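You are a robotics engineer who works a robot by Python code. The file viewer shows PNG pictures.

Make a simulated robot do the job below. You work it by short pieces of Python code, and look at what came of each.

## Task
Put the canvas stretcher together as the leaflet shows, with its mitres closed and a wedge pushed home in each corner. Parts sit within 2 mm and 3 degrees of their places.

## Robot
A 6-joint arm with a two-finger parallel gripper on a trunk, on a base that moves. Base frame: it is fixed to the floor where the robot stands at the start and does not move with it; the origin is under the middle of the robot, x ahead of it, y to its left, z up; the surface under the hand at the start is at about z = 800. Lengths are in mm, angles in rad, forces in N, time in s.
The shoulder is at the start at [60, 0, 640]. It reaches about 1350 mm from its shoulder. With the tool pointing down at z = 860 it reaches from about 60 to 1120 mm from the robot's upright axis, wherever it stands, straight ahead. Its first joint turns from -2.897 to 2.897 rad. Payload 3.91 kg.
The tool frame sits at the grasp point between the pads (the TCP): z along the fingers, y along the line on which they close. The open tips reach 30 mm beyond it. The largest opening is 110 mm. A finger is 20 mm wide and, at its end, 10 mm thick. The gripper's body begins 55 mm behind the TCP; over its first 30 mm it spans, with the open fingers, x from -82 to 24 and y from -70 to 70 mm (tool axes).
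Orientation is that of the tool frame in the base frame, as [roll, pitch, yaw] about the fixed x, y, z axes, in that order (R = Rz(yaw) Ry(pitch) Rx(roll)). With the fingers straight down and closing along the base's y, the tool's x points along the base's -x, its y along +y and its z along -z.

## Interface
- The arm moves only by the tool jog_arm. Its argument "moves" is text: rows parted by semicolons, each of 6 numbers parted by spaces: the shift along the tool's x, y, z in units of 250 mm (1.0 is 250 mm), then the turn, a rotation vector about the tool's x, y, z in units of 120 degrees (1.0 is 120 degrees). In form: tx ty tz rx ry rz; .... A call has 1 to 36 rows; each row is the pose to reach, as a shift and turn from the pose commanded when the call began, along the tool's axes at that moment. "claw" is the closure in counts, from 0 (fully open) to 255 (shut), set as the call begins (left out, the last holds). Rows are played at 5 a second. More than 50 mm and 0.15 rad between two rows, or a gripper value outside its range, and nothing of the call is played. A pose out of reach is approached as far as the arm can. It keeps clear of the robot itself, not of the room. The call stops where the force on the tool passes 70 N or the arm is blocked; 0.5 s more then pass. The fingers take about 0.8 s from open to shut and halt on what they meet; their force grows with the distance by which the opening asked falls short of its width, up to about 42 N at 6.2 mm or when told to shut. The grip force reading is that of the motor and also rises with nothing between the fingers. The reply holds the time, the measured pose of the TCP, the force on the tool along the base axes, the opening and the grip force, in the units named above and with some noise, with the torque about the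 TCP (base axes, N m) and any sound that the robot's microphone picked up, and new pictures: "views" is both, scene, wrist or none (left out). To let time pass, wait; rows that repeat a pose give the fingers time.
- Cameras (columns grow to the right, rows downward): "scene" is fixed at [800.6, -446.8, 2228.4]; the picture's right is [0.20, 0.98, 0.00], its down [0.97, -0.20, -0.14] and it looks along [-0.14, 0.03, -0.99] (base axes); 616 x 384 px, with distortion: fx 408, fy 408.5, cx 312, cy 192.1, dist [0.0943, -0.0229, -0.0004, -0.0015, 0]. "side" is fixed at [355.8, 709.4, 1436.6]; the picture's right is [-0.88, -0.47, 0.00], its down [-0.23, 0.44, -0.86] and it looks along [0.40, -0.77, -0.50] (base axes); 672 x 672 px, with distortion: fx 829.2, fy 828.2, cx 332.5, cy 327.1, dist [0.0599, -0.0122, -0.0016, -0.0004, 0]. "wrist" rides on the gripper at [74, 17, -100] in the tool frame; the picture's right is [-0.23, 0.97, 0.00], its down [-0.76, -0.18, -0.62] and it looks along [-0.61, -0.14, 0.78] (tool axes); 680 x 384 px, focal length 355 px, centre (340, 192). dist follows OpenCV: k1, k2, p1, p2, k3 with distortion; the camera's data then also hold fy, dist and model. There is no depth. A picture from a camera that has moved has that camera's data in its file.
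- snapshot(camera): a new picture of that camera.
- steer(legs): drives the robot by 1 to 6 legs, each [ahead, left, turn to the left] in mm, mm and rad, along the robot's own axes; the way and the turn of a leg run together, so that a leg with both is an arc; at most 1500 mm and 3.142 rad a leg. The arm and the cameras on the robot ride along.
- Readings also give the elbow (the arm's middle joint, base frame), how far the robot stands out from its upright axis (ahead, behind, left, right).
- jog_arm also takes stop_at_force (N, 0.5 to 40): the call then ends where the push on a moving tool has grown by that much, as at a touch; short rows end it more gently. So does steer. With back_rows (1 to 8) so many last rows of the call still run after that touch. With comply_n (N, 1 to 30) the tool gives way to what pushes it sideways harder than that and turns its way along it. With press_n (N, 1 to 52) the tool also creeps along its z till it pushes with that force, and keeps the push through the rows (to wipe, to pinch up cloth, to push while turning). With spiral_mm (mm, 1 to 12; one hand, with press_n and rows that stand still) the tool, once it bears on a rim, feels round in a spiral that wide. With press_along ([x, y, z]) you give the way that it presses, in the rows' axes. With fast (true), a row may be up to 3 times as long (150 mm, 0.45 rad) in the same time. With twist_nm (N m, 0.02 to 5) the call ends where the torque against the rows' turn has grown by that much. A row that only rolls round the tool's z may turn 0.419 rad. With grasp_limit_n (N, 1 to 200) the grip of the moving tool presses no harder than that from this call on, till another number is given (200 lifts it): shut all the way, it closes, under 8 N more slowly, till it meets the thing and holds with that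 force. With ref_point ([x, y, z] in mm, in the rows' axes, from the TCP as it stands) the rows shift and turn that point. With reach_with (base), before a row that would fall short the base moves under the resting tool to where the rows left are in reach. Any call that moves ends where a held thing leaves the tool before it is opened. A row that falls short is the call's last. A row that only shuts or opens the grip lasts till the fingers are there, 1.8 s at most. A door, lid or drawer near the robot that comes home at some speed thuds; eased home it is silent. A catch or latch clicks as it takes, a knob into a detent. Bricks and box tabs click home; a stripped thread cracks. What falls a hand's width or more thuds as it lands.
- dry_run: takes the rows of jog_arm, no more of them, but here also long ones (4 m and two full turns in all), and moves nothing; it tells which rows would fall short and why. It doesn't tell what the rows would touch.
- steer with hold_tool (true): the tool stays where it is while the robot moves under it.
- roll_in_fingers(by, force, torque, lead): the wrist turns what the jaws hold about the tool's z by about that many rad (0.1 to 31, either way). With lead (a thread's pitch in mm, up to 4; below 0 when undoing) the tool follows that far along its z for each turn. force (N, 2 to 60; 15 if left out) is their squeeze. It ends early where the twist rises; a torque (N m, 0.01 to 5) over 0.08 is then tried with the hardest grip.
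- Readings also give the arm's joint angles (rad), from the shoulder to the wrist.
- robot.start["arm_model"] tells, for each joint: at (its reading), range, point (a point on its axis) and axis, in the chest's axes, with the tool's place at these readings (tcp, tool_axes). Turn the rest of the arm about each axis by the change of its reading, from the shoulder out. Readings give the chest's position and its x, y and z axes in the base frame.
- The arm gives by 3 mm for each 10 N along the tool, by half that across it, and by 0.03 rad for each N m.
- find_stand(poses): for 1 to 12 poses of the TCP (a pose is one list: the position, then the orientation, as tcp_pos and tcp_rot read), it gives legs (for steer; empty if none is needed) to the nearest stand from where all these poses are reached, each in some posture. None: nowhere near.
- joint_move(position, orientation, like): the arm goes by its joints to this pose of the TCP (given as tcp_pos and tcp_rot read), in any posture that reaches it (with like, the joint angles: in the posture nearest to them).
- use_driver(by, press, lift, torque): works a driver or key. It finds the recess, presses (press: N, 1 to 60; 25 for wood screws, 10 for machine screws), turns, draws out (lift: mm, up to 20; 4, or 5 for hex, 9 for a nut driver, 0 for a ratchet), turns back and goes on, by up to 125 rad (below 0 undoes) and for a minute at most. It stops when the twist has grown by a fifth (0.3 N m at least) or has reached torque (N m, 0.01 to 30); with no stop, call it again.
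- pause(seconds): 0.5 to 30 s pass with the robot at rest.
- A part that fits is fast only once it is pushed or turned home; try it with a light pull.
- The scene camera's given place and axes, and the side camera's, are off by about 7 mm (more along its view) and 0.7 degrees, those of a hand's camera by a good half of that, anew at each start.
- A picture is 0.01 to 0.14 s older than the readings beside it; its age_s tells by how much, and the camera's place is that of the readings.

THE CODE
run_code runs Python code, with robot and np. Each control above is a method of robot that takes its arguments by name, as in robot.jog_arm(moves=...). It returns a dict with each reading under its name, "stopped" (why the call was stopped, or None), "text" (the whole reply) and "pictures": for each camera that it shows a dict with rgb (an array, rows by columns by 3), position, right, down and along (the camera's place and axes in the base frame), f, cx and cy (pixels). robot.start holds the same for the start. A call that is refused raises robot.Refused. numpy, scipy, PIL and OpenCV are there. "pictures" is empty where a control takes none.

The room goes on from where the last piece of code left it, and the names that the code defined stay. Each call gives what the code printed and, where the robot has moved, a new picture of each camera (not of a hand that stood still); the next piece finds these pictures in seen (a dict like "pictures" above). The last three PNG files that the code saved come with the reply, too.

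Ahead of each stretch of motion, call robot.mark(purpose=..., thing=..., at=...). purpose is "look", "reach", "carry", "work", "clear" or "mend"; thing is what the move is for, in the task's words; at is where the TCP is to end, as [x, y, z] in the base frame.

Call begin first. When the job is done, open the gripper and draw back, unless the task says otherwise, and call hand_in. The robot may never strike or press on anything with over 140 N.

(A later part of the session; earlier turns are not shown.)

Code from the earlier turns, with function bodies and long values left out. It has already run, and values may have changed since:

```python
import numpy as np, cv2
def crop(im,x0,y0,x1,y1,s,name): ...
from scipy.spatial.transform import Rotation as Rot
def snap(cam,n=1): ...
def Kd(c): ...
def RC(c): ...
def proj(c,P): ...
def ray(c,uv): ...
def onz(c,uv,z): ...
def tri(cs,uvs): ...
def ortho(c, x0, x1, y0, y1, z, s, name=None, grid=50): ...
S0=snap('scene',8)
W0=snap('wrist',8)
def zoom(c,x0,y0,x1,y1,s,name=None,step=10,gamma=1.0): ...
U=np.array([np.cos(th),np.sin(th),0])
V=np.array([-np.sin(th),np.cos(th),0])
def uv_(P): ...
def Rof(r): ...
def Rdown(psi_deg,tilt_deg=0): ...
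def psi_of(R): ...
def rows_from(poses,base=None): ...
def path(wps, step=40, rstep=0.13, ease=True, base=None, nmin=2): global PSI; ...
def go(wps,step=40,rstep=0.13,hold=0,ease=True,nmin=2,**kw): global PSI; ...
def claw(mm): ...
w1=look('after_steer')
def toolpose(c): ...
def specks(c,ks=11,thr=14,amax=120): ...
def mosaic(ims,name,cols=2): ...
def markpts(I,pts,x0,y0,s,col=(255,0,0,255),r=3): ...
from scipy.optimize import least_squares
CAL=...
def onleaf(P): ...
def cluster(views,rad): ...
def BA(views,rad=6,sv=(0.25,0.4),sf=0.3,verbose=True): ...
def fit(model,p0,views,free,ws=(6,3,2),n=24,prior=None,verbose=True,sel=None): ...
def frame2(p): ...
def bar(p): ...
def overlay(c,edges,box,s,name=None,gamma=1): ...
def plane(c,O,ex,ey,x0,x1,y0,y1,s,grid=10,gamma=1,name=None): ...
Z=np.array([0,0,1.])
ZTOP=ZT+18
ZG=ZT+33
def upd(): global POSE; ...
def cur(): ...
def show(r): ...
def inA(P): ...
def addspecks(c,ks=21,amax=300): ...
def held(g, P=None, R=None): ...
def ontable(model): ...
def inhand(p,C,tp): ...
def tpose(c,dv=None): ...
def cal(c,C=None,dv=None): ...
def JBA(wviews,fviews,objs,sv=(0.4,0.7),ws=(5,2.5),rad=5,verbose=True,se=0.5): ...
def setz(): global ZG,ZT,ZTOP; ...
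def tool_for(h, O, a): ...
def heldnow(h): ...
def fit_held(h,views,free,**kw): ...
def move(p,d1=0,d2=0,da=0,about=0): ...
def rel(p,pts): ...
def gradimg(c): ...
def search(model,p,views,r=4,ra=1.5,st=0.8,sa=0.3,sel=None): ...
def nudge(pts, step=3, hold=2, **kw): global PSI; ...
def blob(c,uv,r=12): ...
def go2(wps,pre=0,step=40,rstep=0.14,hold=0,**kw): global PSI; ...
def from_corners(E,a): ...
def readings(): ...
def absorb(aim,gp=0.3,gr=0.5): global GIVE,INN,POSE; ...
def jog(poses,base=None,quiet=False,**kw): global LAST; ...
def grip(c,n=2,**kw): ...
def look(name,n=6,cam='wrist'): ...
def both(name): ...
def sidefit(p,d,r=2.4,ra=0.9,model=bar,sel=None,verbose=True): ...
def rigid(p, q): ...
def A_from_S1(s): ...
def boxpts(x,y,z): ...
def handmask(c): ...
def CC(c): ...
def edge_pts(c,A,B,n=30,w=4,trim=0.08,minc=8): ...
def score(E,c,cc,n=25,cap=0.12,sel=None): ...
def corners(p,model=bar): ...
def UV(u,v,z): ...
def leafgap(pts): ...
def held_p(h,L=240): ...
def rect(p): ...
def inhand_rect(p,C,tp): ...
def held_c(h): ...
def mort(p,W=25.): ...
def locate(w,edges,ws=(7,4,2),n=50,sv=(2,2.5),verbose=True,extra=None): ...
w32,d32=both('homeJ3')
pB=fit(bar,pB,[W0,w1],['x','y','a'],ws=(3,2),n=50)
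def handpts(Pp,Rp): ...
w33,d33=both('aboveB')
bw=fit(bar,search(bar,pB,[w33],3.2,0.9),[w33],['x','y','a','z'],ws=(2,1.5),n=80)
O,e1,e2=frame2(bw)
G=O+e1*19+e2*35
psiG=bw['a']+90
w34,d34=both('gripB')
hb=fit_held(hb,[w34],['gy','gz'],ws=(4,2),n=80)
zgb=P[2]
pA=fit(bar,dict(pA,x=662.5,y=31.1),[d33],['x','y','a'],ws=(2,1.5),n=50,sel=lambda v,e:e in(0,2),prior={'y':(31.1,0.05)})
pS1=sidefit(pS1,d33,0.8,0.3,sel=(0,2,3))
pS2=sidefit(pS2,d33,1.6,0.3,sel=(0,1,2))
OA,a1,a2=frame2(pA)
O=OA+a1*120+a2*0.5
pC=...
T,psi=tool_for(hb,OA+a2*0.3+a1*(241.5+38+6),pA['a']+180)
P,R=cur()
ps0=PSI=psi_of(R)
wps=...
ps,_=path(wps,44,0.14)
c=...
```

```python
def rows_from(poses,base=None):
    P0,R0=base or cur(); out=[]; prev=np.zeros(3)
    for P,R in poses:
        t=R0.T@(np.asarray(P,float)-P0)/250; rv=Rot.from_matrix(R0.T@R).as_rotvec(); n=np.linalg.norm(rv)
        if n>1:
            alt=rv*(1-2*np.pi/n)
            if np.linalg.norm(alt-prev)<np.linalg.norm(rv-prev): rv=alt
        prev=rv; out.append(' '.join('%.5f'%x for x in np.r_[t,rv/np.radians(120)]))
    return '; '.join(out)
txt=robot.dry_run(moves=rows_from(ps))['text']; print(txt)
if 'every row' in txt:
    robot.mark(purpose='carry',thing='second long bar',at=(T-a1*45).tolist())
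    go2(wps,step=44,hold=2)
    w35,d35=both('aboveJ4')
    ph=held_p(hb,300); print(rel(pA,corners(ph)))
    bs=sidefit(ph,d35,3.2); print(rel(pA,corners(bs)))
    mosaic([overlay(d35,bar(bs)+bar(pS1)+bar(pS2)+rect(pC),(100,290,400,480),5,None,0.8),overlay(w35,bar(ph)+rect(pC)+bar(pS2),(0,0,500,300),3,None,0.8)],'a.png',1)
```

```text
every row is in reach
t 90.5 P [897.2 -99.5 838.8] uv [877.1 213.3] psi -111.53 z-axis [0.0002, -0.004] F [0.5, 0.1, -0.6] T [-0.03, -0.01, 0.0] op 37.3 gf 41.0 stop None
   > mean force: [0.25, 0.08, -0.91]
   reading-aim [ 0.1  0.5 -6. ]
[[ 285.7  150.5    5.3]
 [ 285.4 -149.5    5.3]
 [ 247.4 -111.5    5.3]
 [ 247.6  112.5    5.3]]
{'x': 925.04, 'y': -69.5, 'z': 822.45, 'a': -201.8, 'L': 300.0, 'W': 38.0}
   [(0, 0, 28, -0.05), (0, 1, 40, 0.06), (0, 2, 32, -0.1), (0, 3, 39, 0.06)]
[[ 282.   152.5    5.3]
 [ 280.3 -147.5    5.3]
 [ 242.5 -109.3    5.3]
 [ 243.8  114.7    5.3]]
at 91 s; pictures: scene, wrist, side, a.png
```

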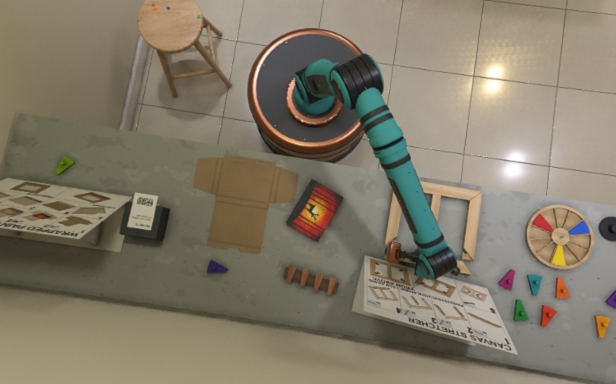

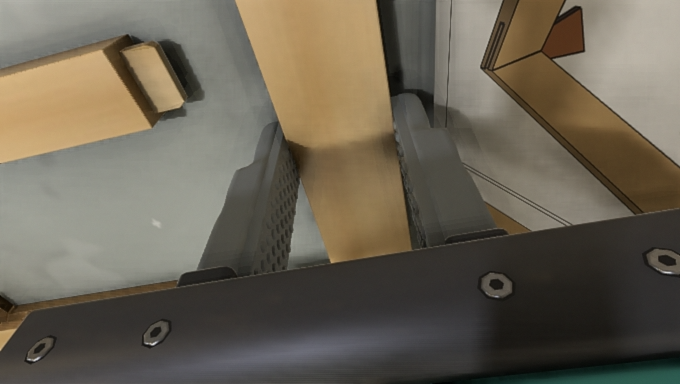

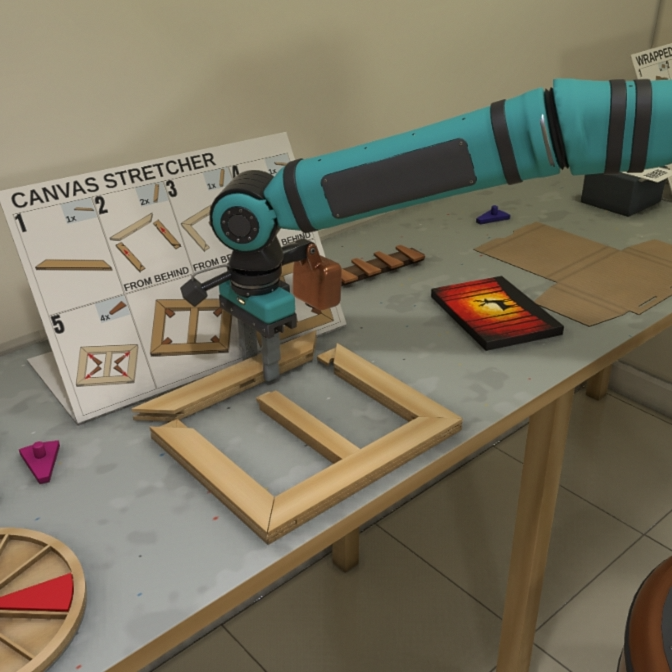

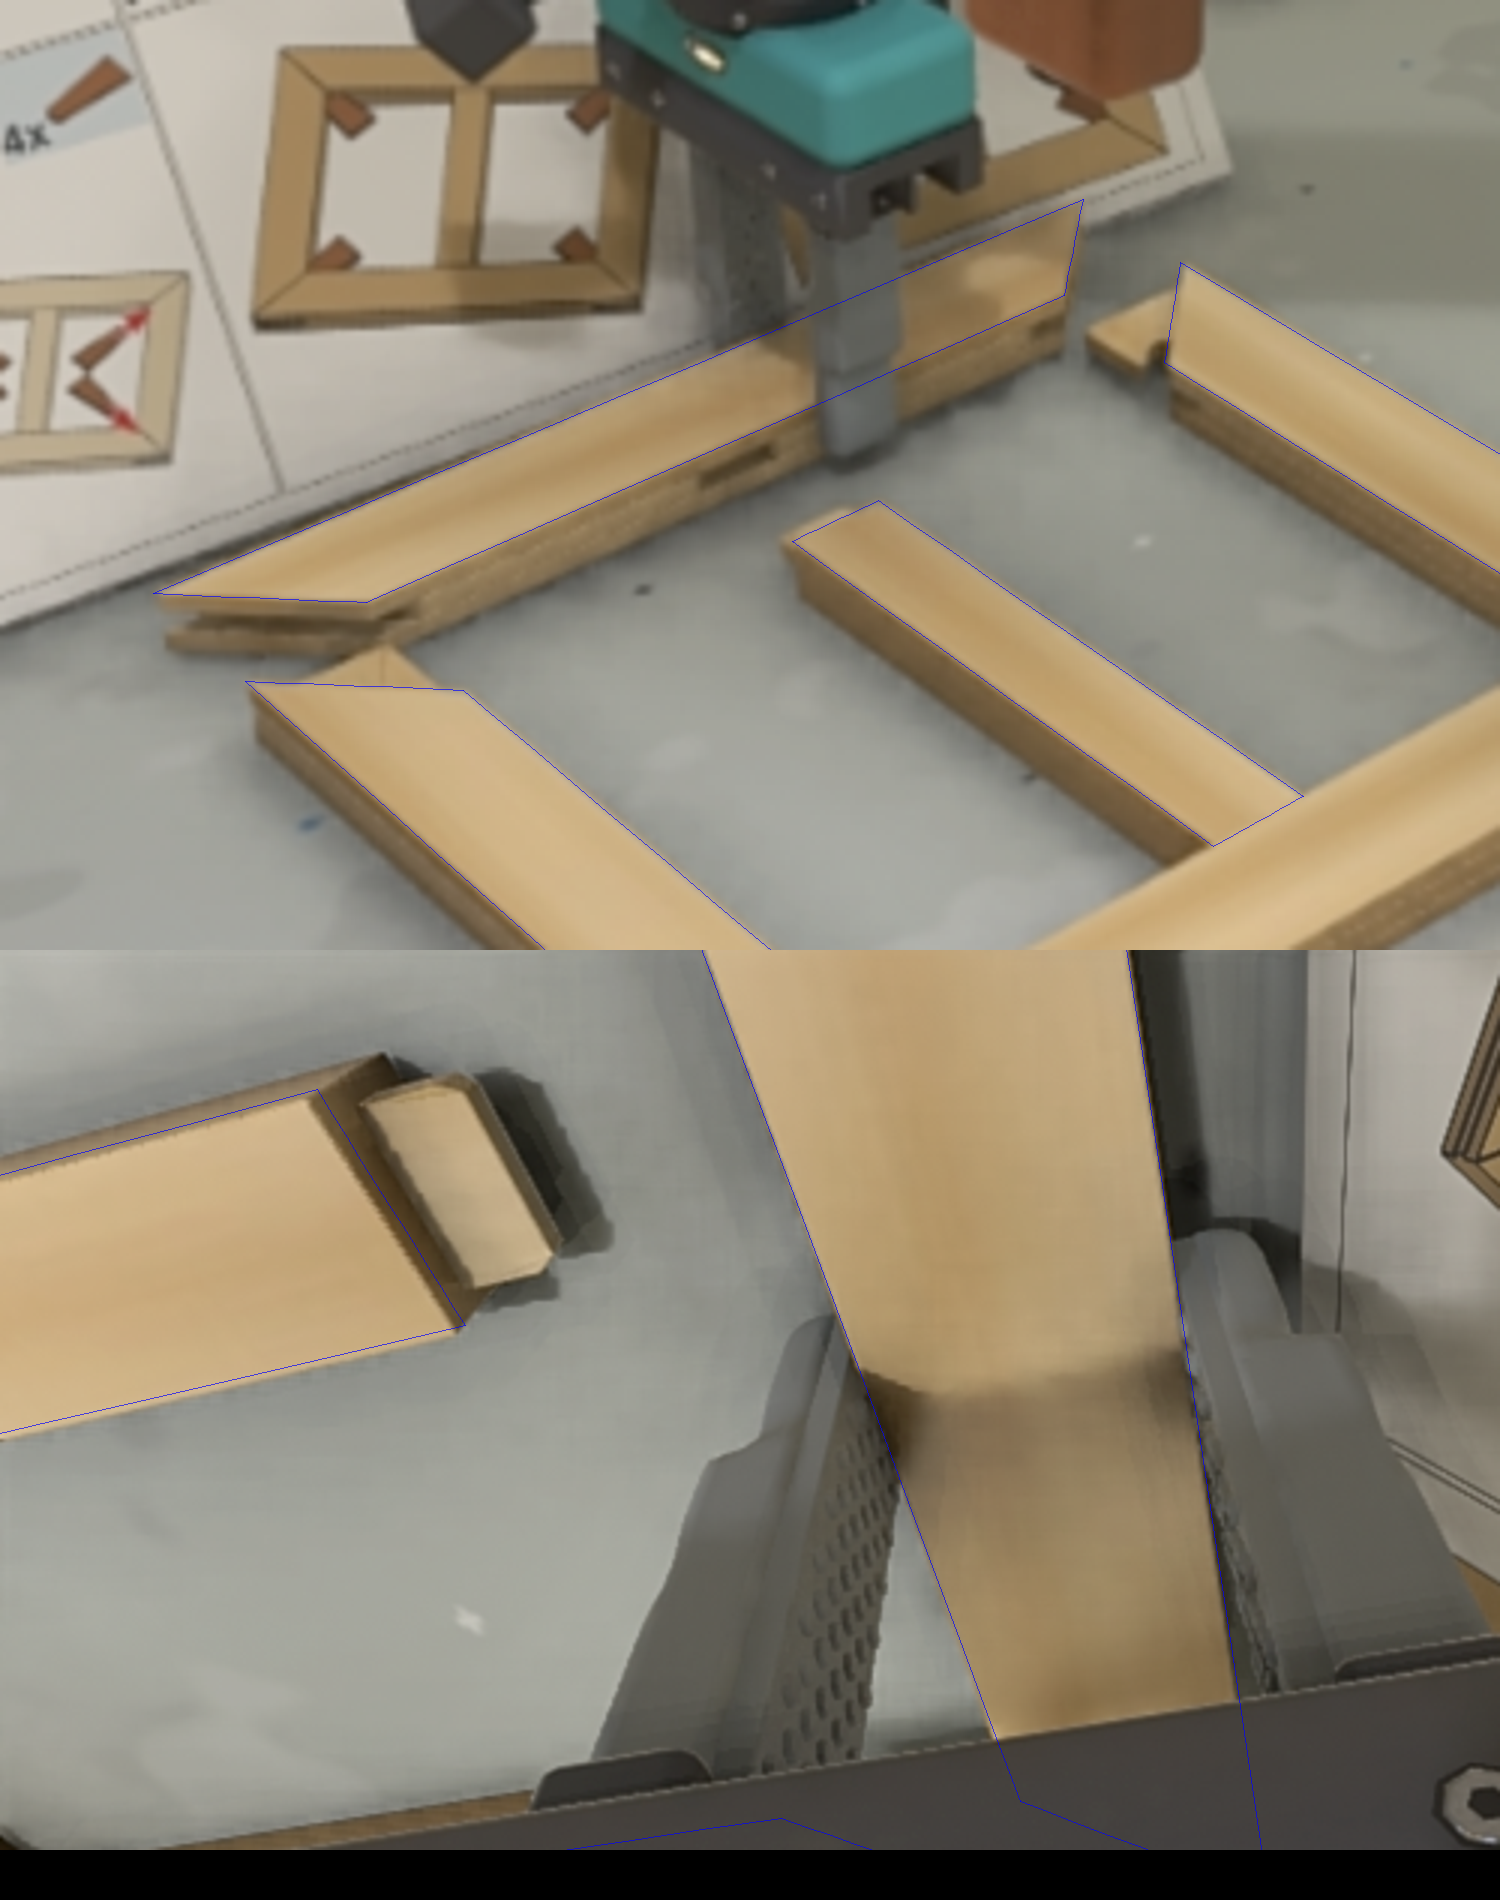

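```python
def joint(w,d,static,hmodel,h,free,hsel=None,ws=(6,3,2),n=50,sv=(2.5,2.5),hp={},verbose=True,wsel=None):
    dv0=w['dv'].copy(); x=np.r_[dv0,[h[k] for k in free]]; x0=x.copy()
    def edges(x):
        q=dict(h,**dict(zip(free,x[6:]))); return hmodel(q,CAL,tpose(w,x[:6])),q
    for wd in ws:
        w['dv']=x[:6]; cw,cd=CC(w),CC(d); H,_=edges(x); ob=[]
        for kind,c,E,sel in (('s',cw,static,None),('h',cd,H,hsel),('hw',cw,H,wsel if wsel is not None else ())):
            for ei,(A,B) in enumerate(E):
                if sel is not None and ei not in sel: continue
                e=edge_pts(c,A,B,n,wd if kind=='s' else min(wd,3),trim=0.05)
                if len(e)>=4: ob.append((kind,ei,np.array([t[0] for t in e]),np.array([t[1] for t in e])))
        def res(x,split=False):
            cc=cal(w,None,x[:6]); H,_=edges(x); out=[]
            for kind,ei,t,e in ob:
                A,B=(static if kind=='s' else H)[ei]; c=cd if kind=='h' else cc
                P=A+(B-A)*t[:,None]; a=proj(c,P); dd=proj(c,P+(B-A)*1e-3)-a; dd/=np.linalg.norm(dd,axis=1,keepdims=True)
                out.append((e-a)[:,0]*-dd[:,1]+(e-a)[:,1]*dd[:,0])
            if split: return out
            return np.concatenate([o/(0.5 if k[0]=='h' else 1.0) for o,k in zip(out,ob)]+[(x[:6]-dv0)/np.repeat(sv,3),(x[6:]-x0[6:])/[hp.get(k,2) for k in free]])
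        x=least_squares(res,x,loss='cauchy',f_scale=max(1,wd/2)).x
    w['dv']=x[:6]; H,q=edges(x)
    if verbose: print('joint',np.round(x-x0,3).tolist(),[(o[0],o[1],len(o[2]),round(float(np.median(r)),2)) for o,r in zip(ob,res(x,True))])
    return q,np.array([e[0] for e in H])
w35['dv']=w35['dv']+[-1.5,0.5,-2,0,0,0]
q,E=joint(w35,d35,rect(pC)[:3],inhand,hb,['gx','rz'],hp={'gx':2,'rz':0.003})
print(rel(pA,E))
O,e1,e2=frame2(pC)
mosaic([overlay(w35,rect(pC),(0,0,300,200),4,None,0.8),plane(w35,O-Z*6,e1,e2,70,110,-20,20,16,2)],'a.png',2)
```

```text
joint [1.004, -0.489, -0.908, -1.82, 0.659, -0.679, -0.486, 0.01] [('s', 0, 18, -0.46), ('s', 1, 50, 0.04), ('s', 2, 10, -1.17), ('h', 0, 36, -0.09), ('h', 1, 47, 0.02), ('h', 2, 40, -0.14), ('h', 3, 49, 0.03)]
[[ 286.9  149.8    1.6]
 [ 283.3 -150.2    3.2]
 [ 245.7 -111.7    3. ]
 [ 248.5  112.3    1.7]]
at 91 s; pictures: none, as the robot has not moved
```

```python
nudge([(-Z*3.0-a1*1.5,0.3)],step=2,hold=3)
w36,d36=both('mouthJ4')
bs=sidefit(dict(held_p(hb,300),z=ZTOP),d36,3.2); print(rel(pA,corners(bs)))
O,e1,e2=frame2(bs); print('mortise')
mosaic([plane(d36,O+e1*38,-e2,-Z,-30,30,-6,24,14,2,0.7),plane(d36,O+e1*38,-e2,-Z,85,145,-6,24,14,2,0.7),overlay(d36,bar(bs),(120,310,360,450),5,None,0.8)],'b.png',2)
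```

```text
t 91.6 P [895.6 -99.3 835.4] uv [875.6 213.1] psi -111.18 z-axis [-0.0004, -0.0034] F [0.6, 0.3, -0.7] T [-0.03, 0.03, -0.01] op 37.3 gf 42.4 stop None
   > mean force: [-0.05, 0.42, -0.76]
   reading-aim [-0.5 -1.  -1.3]
{'x': 925.22, 'y': -73.66, 'z': 817.1, 'a': -201.59, 'L': 300.0, 'W': 38.0}
   [(0, 0, 28, -0.22), (0, 1, 39, -0.1), (0, 2, 32, -0.08), (0, 3, 40, -0.04)]
[[ 283.2  148.7    0. ]
 [ 282.6 -151.3    0. ]
 [ 244.6 -113.3    0. ]
 [ 245.1  110.7    0. ]]
mortise
at 92 s; pictures: scene, wrist, side
```

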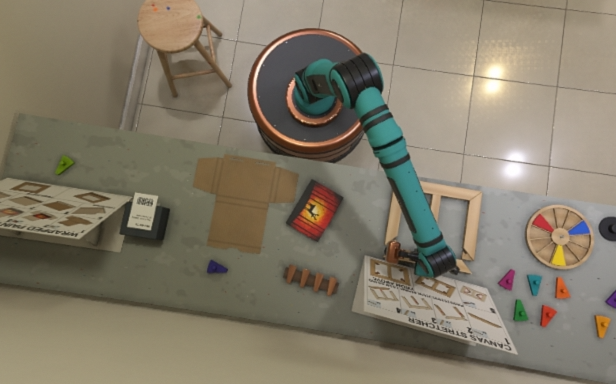

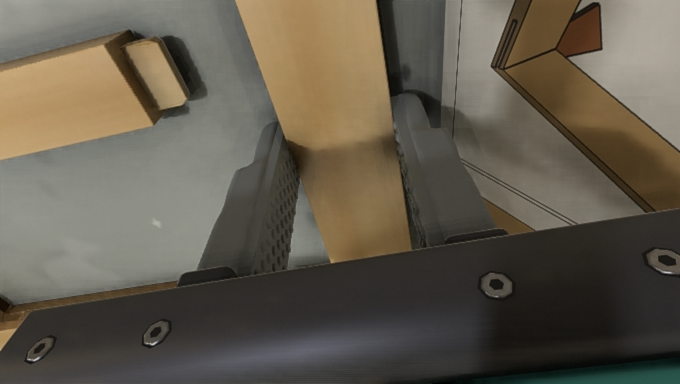

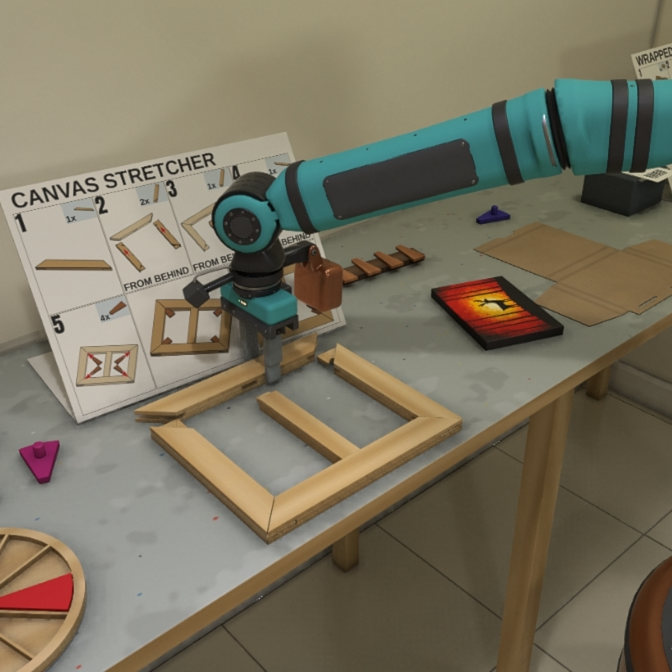

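View /workdir/runs/start0/b.png

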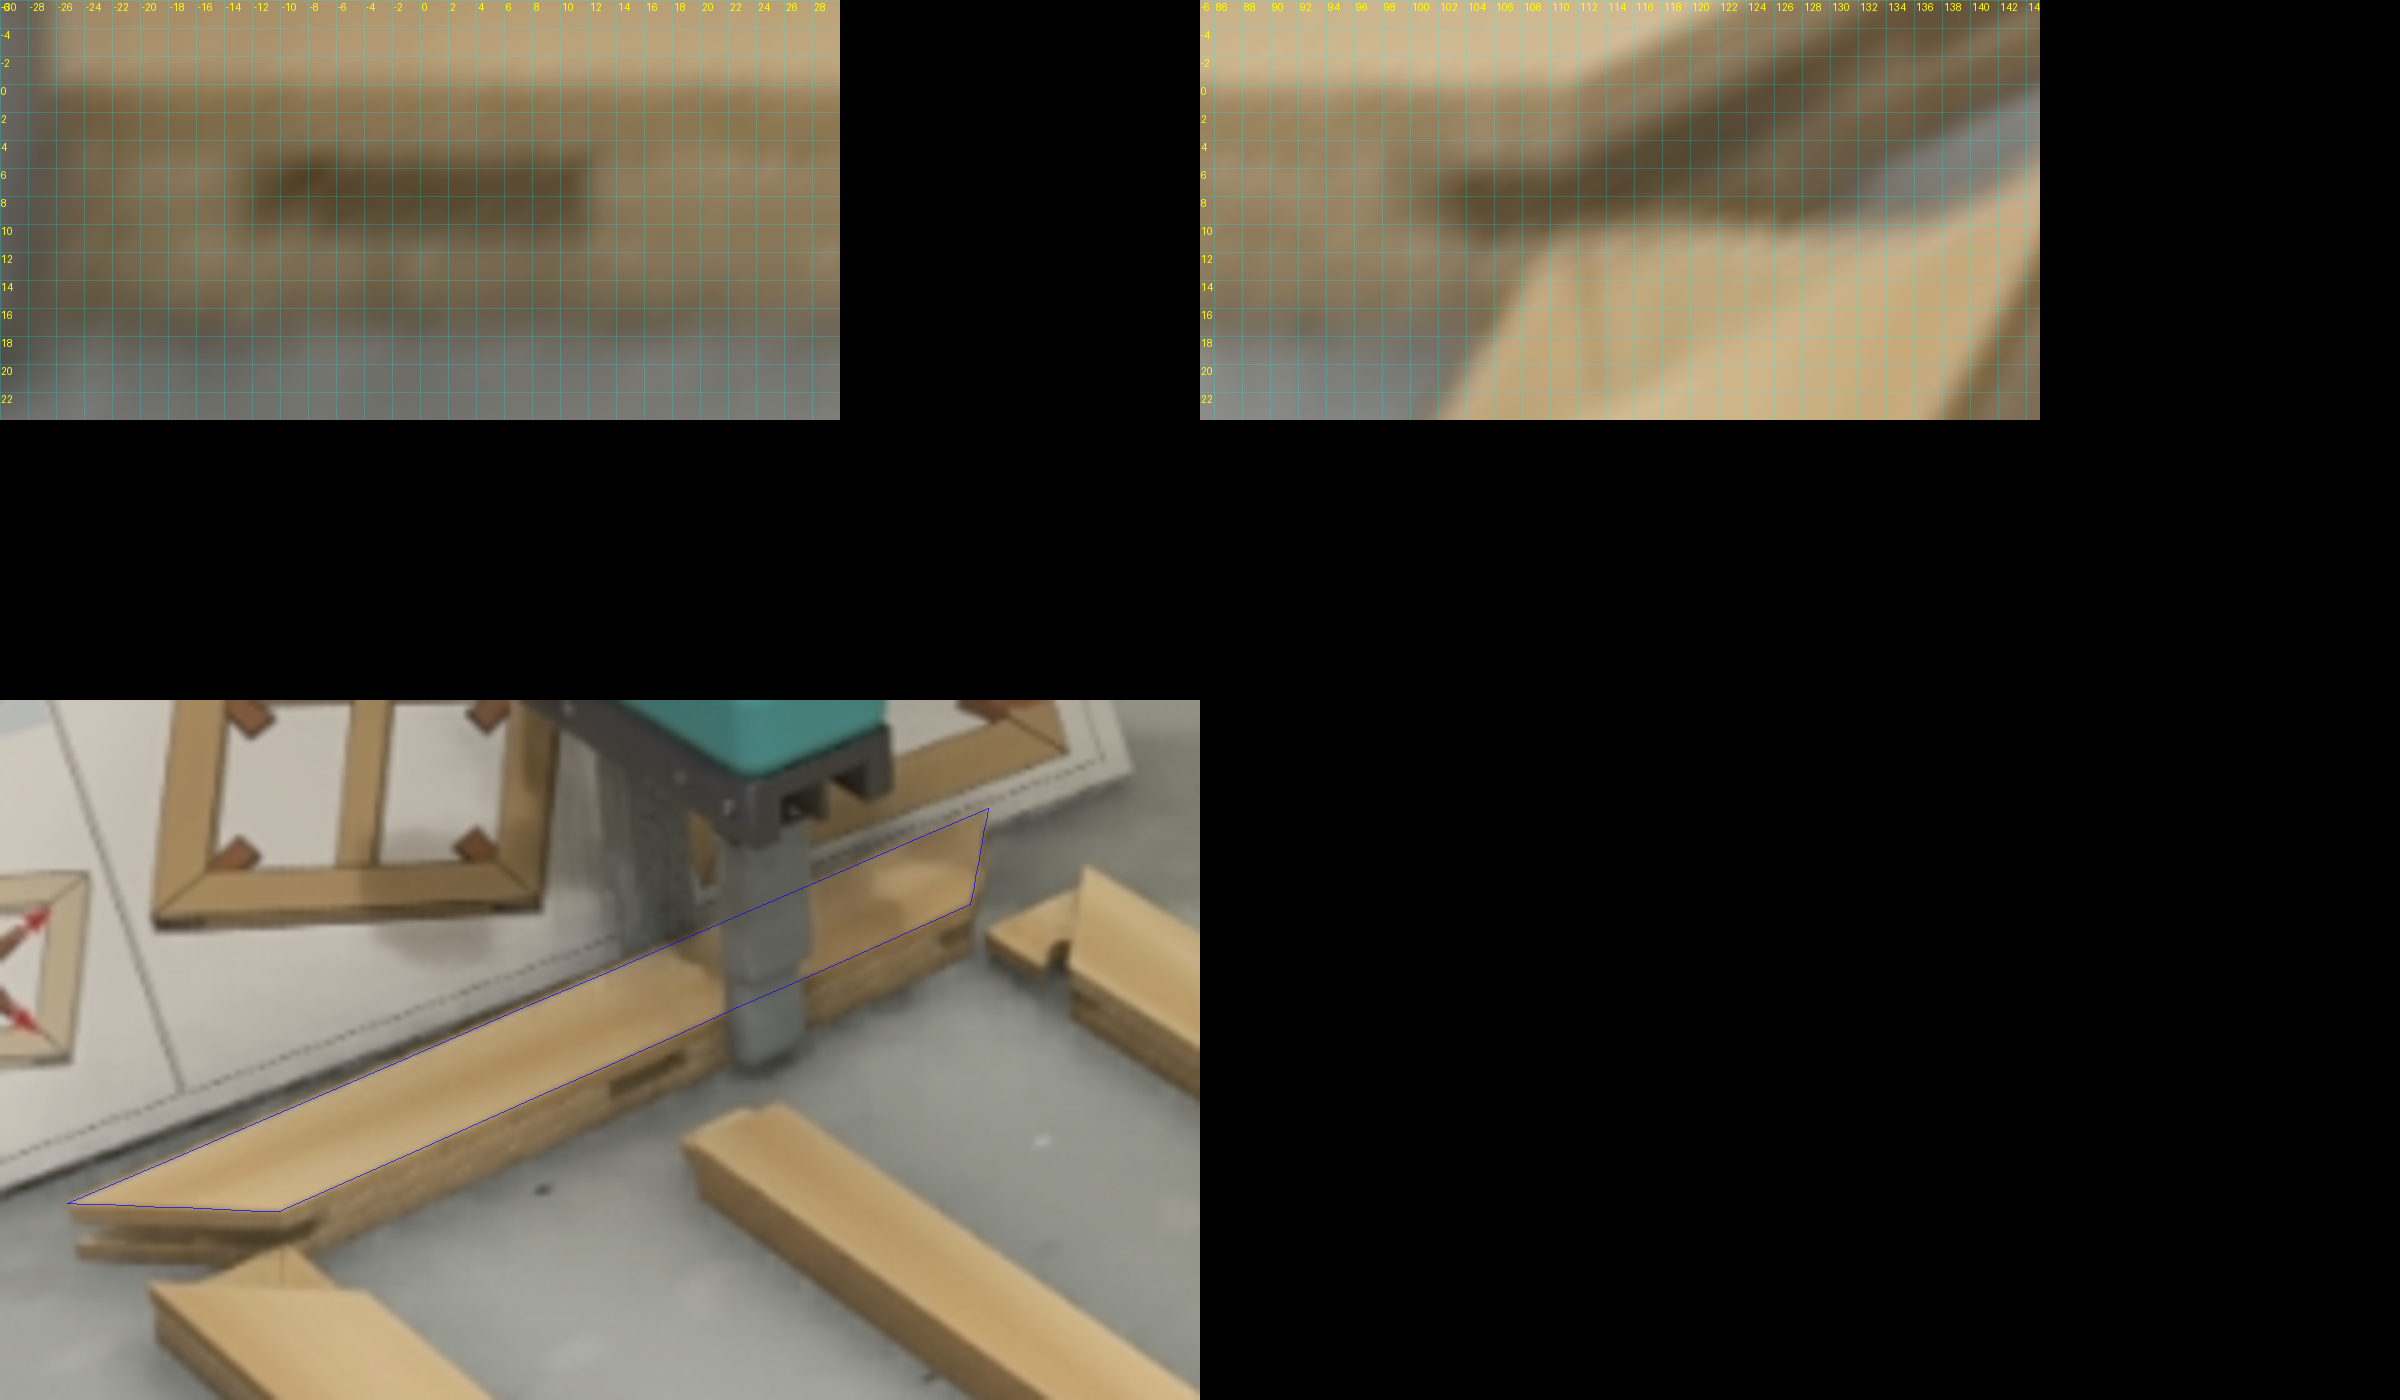

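```python
nudge([(-Z*1.5,0.1)],step=1.5,hold=3)
w37,d37=both('mouthJ4b')
bs=sidefit(bs,d37,3.2); print(rel(pA,corners(bs)))
```

```text
t 92.5 P [895.5 -99.4 834.1] uv [875.5 212.8] psi -111.11 z-axis [-0.0008, -0.0033] F [0.2, 0.7, -1.3] T [-0.01, 0.01, 0.02] op 37.3 gf 42.0 stop None
   > mean force: [0.05, 0.4, -0.79]
   reading-aim [-0.4 -0.6  0.6]
{'x': 925.13, 'y': -73.59, 'z': 817.1, 'a': -201.6, 'L': 300.0, 'W': 38.0}
   [(0, 0, 28, -0.24), (0, 1, 39, -0.06), (0, 2, 32, -0.06), (0, 3, 40, -0.07)]
[[ 283.1  148.7    0. ]
 [ 282.4 -151.3    0. ]
 [ 244.5 -113.2    0. ]
 [ 245.   110.8    0. ]]
at 93 s; pictures: scene, wrist, side
```

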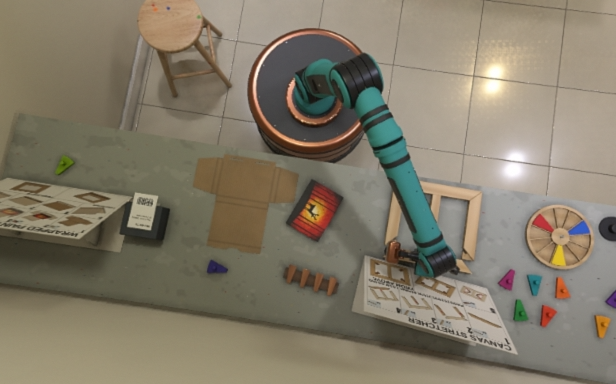

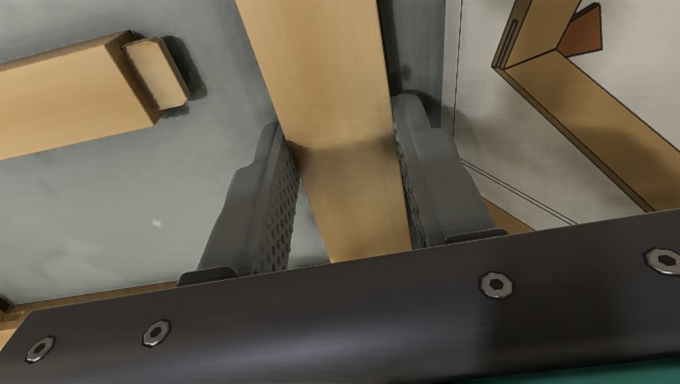

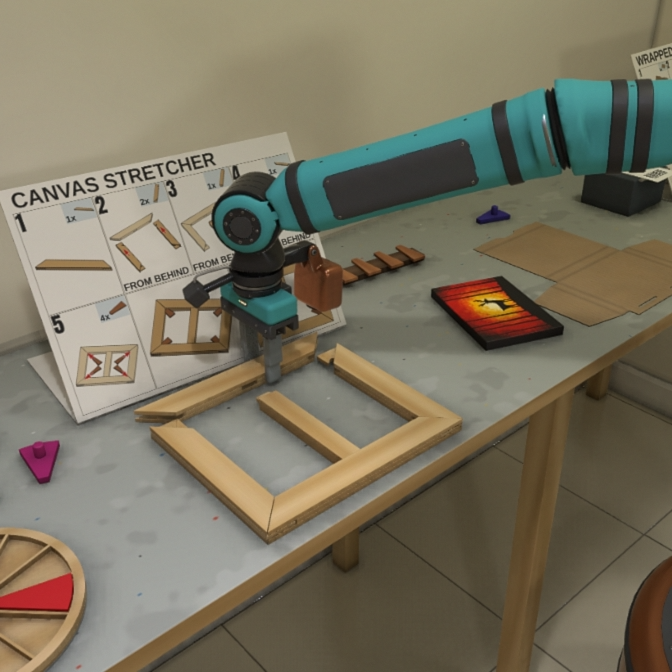

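```python
nudge([(-Z*1.6,0.0)],step=2,hold=3)
w38,d38=both('mouthJ4c')
bs=sidefit(bs,d38,3.2); print(rel(pA,corners(bs)))
```

```text
t 93.4 P [895.8 -99.6 832.8] uv [875.8 212.7] psi -111.09 z-axis [-0.0003, -0.0033] F [-1.2, 0.0, 2.6] T [0.05, -0.05, -0.03] op 37.3 gf 41.9 stop None
   > mean force: [-0.53, 0.23, 1.97]
   reading-aim [ 0.8 -0.7  1.1]
{'x': 925.42, 'y': -73.24, 'z': 817.1, 'a': -201.69, 'L': 300.0, 'W': 38.0}
   [(0, 0, 28, -0.19), (0, 1, 39, -0.02), (0, 2, 32, -0.13), (0, 3, 40, -0.01)]
[[ 283.5  149.1    0. ]
 [ 282.3 -150.9    0. ]
 [ 244.5 -112.7    0. ]
 [ 245.3  111.3    0. ]]
at 93 s; pictures: scene, wrist, side
```

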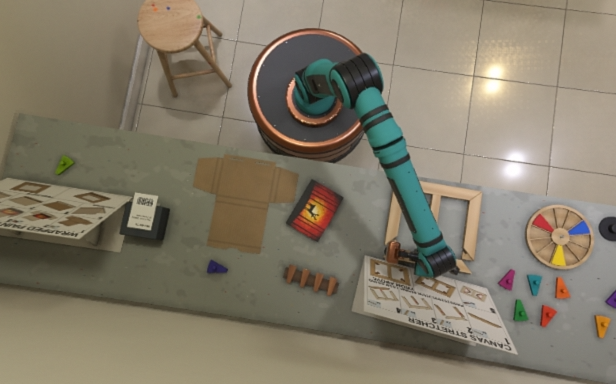

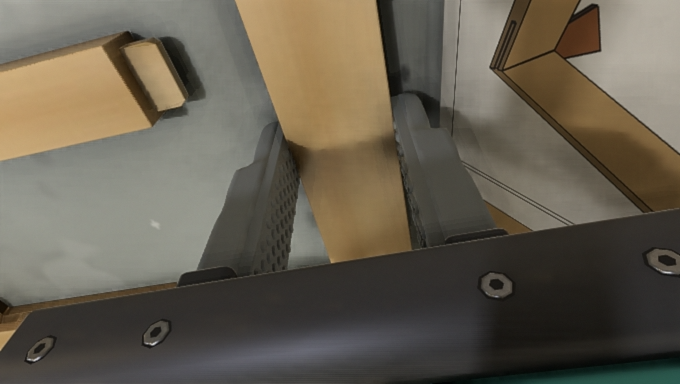

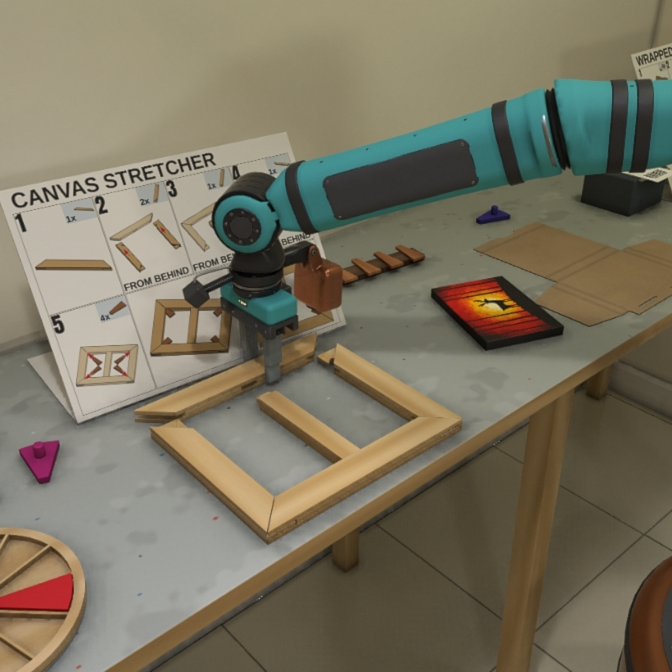

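```python
robot.mark(purpose='work',thing='second long bar',at=(cur()[0]-a1*43).tolist())
nudge([(-a1*2+a2*1.0,0.25),(-a1*14+a2*1.1,0.25)],step=3,hold=2,stop_at_force=6)
w39,d39=both('inJ4a')
def state(d,bs,closed=False,r=2.4):
    global pS1,pS2,pC,pA
    bs=sidefit(bs,d,r,0.6,sel=(0,2) if closed else None,verbose=False)
    pS1=sidefit(pS1,d,1.6,0.3,sel=(0,2,3),verbose=False); pS2=sidefit(pS2,d,1.6,0.3,sel=(0,1,2),verbose=False)
    pC=fit(rect,pC,[d],['x','y','a'],ws=(2,1.5),n=50,sel=lambda v,e:e in(0,2),prior={'x':(pC['x'],0.05)},verbose=False)
    pa=fit(bar,pA,[d],['x','y','a'],ws=(2,1.5),n=50,sel=lambda v,e:e in(0,2),prior={'y':(pA['y'],0.05)},verbose=False)
    for n,p,m in (('A',pa,bar),('B',bs,bar),('S1',pS1,bar),('S2',pS2,bar),('C',pC,rect)): print(n,rel(pA,corners(p,m))[:,:2].round(1).tolist())
    return bs
bs=state(d39,move(bs,14,-1.1,0.25))
mosaic([zoom(d39,120,310,400,470,6,None,0,0.8)],'a.png',1)
```

```text
t 95.2 P [882.7 -93.4 833.2] uv [861.4 214.2] psi -110.72 z-axis [0.0001, -0.0027] F [0.9, 0.1, -0.3] T [0.07, -0.06, -0.03] op 37.3 gf 42.5 stop None
   > mean force: [0.07, -0.14, -0.63]
   reading-aim [-1.4  0.4  1.3]
A [[0.0, -150.0], [-0.0, 150.0], [38.0, 112.0], [38.0, -112.0]]
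B [[266.5, 150.9], [268.9, -149.1], [230.6, -111.4], [228.9, 112.6]]
S1 [[1.5, 150.9], [241.5, 150.5], [203.4, 112.5], [39.4, 112.9]]
S2 [[241.5, -151.3], [1.5, -149.6], [39.8, -111.9], [203.8, -113.0]]
C [[38.0, -13.7], [202.0, -13.2], [201.9, 14.8], [37.9, 14.3]]
at 95 s; pictures: scene, wrist, side, a.png
```

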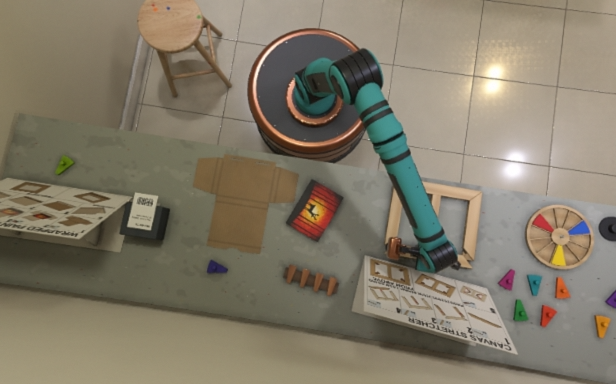

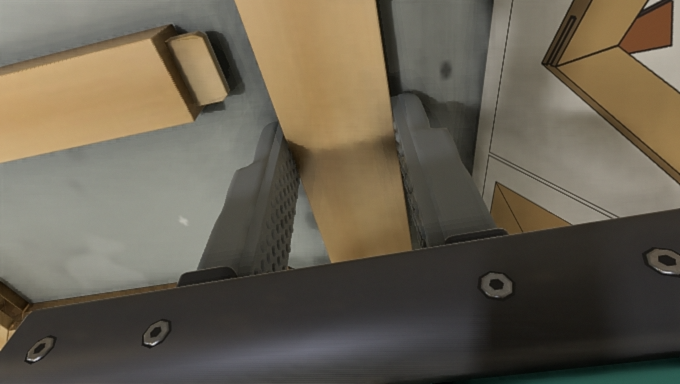

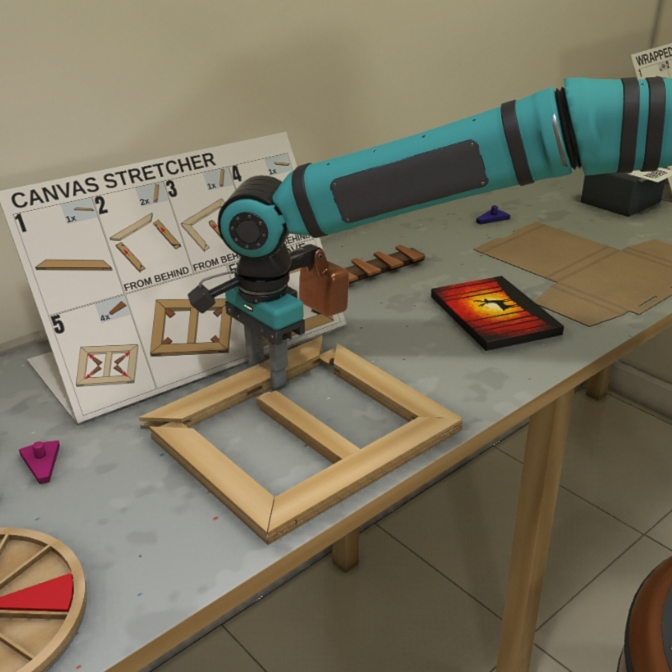

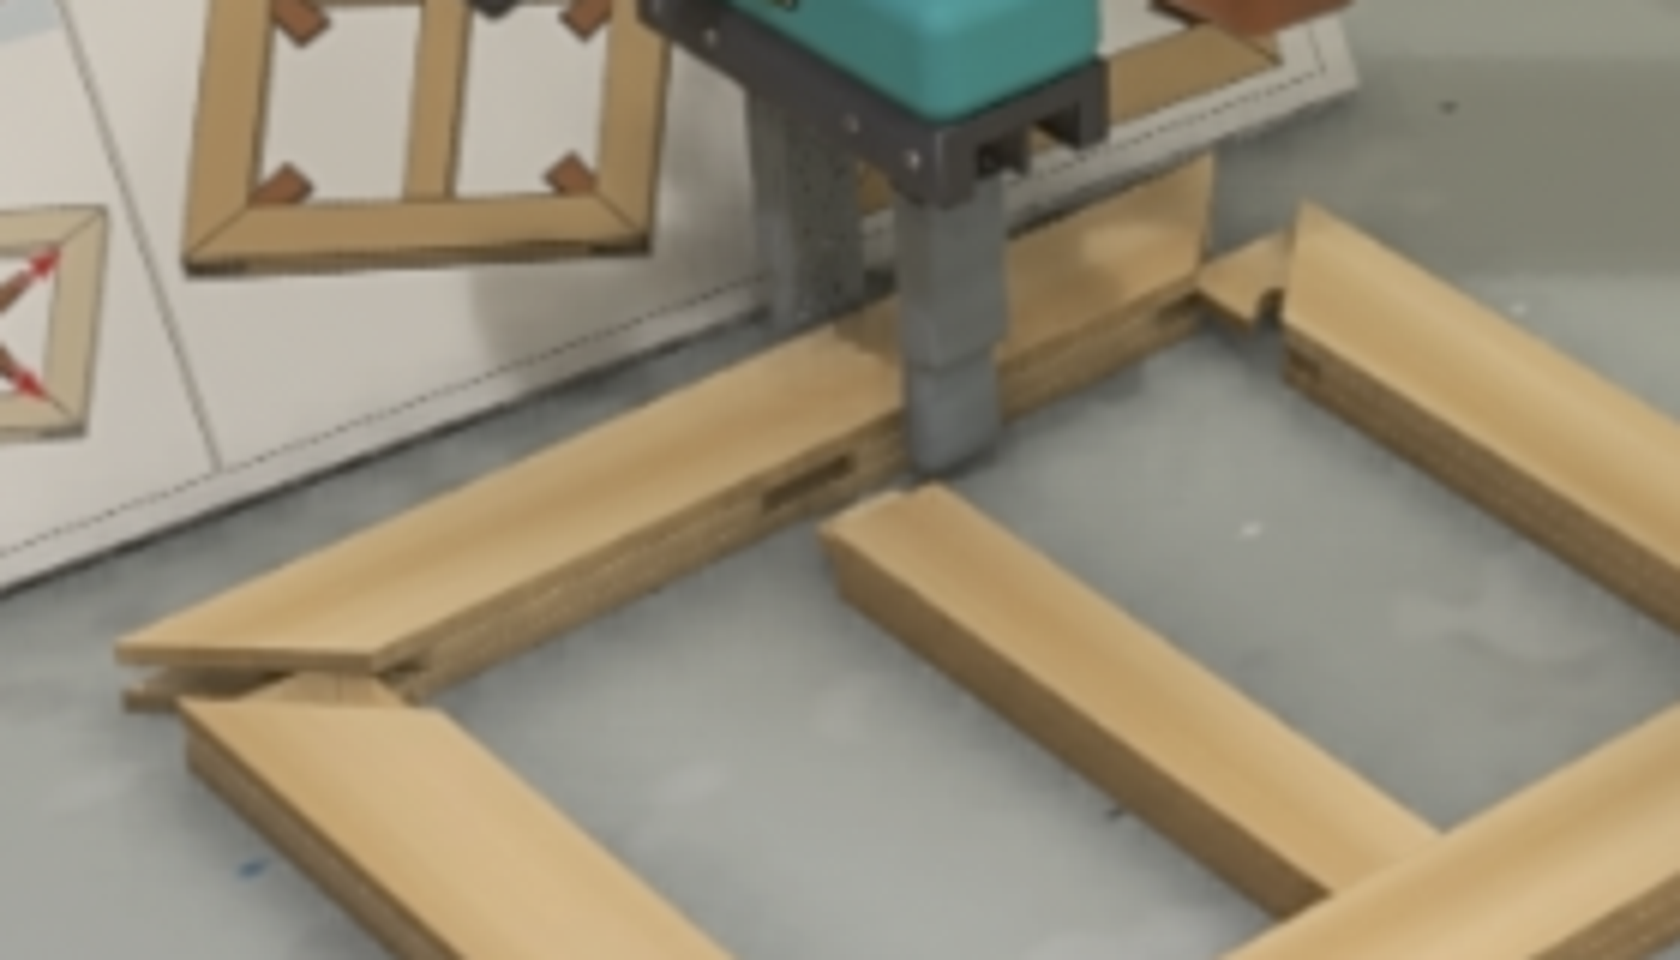

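```python
nudge([(-a1*3-a2*0.4-Z*0.3,-0.3),(-a1*14-a2*0.5-Z*0.5,-0.42)],step=3,hold=2,stop_at_force=6)
w40,d40=both('inJ4b')
bs=state(d40,move(bs,14,0.5,-0.42))
mosaic([zoom(d40,120,310,400,470,5,None,0,0.8),zoom(w40,100,0,400,160,4,None,0,0.8)],'a.png',1)
```

```text
t 97.2 P [869.6 -88.7 833. ] uv [847.5 214.1] psi -111.16 z-axis [0.001, -0.0024] F [0.4, -0.4, 2.0] T [-0.23, 0.04, -0.02] op 37.3 gf 42.6 stop None
   > mean force: [0.77, 0.01, 1.73]
   reading-aim [0.4 0.2 1.2]
A [[0.0, -150.0], [0.0, 150.0], [38.0, 112.0], [38.0, -112.0]]
B [[254.7, 150.8], [254.4, -149.2], [216.5, -111.1], [216.6, 112.9]]
S1 [[1.5, 150.9], [241.5, 150.4], [203.4, 112.5], [39.4, 112.9]]
S2 [[241.4, -151.3], [1.4, -149.6], [39.7, -111.9], [203.7, -113.1]]
C [[38.0, -13.7], [202.0, -13.2], [201.9, 14.8], [37.9, 14.3]]
at 97 s; pictures: scene, wrist, side, a.png
```

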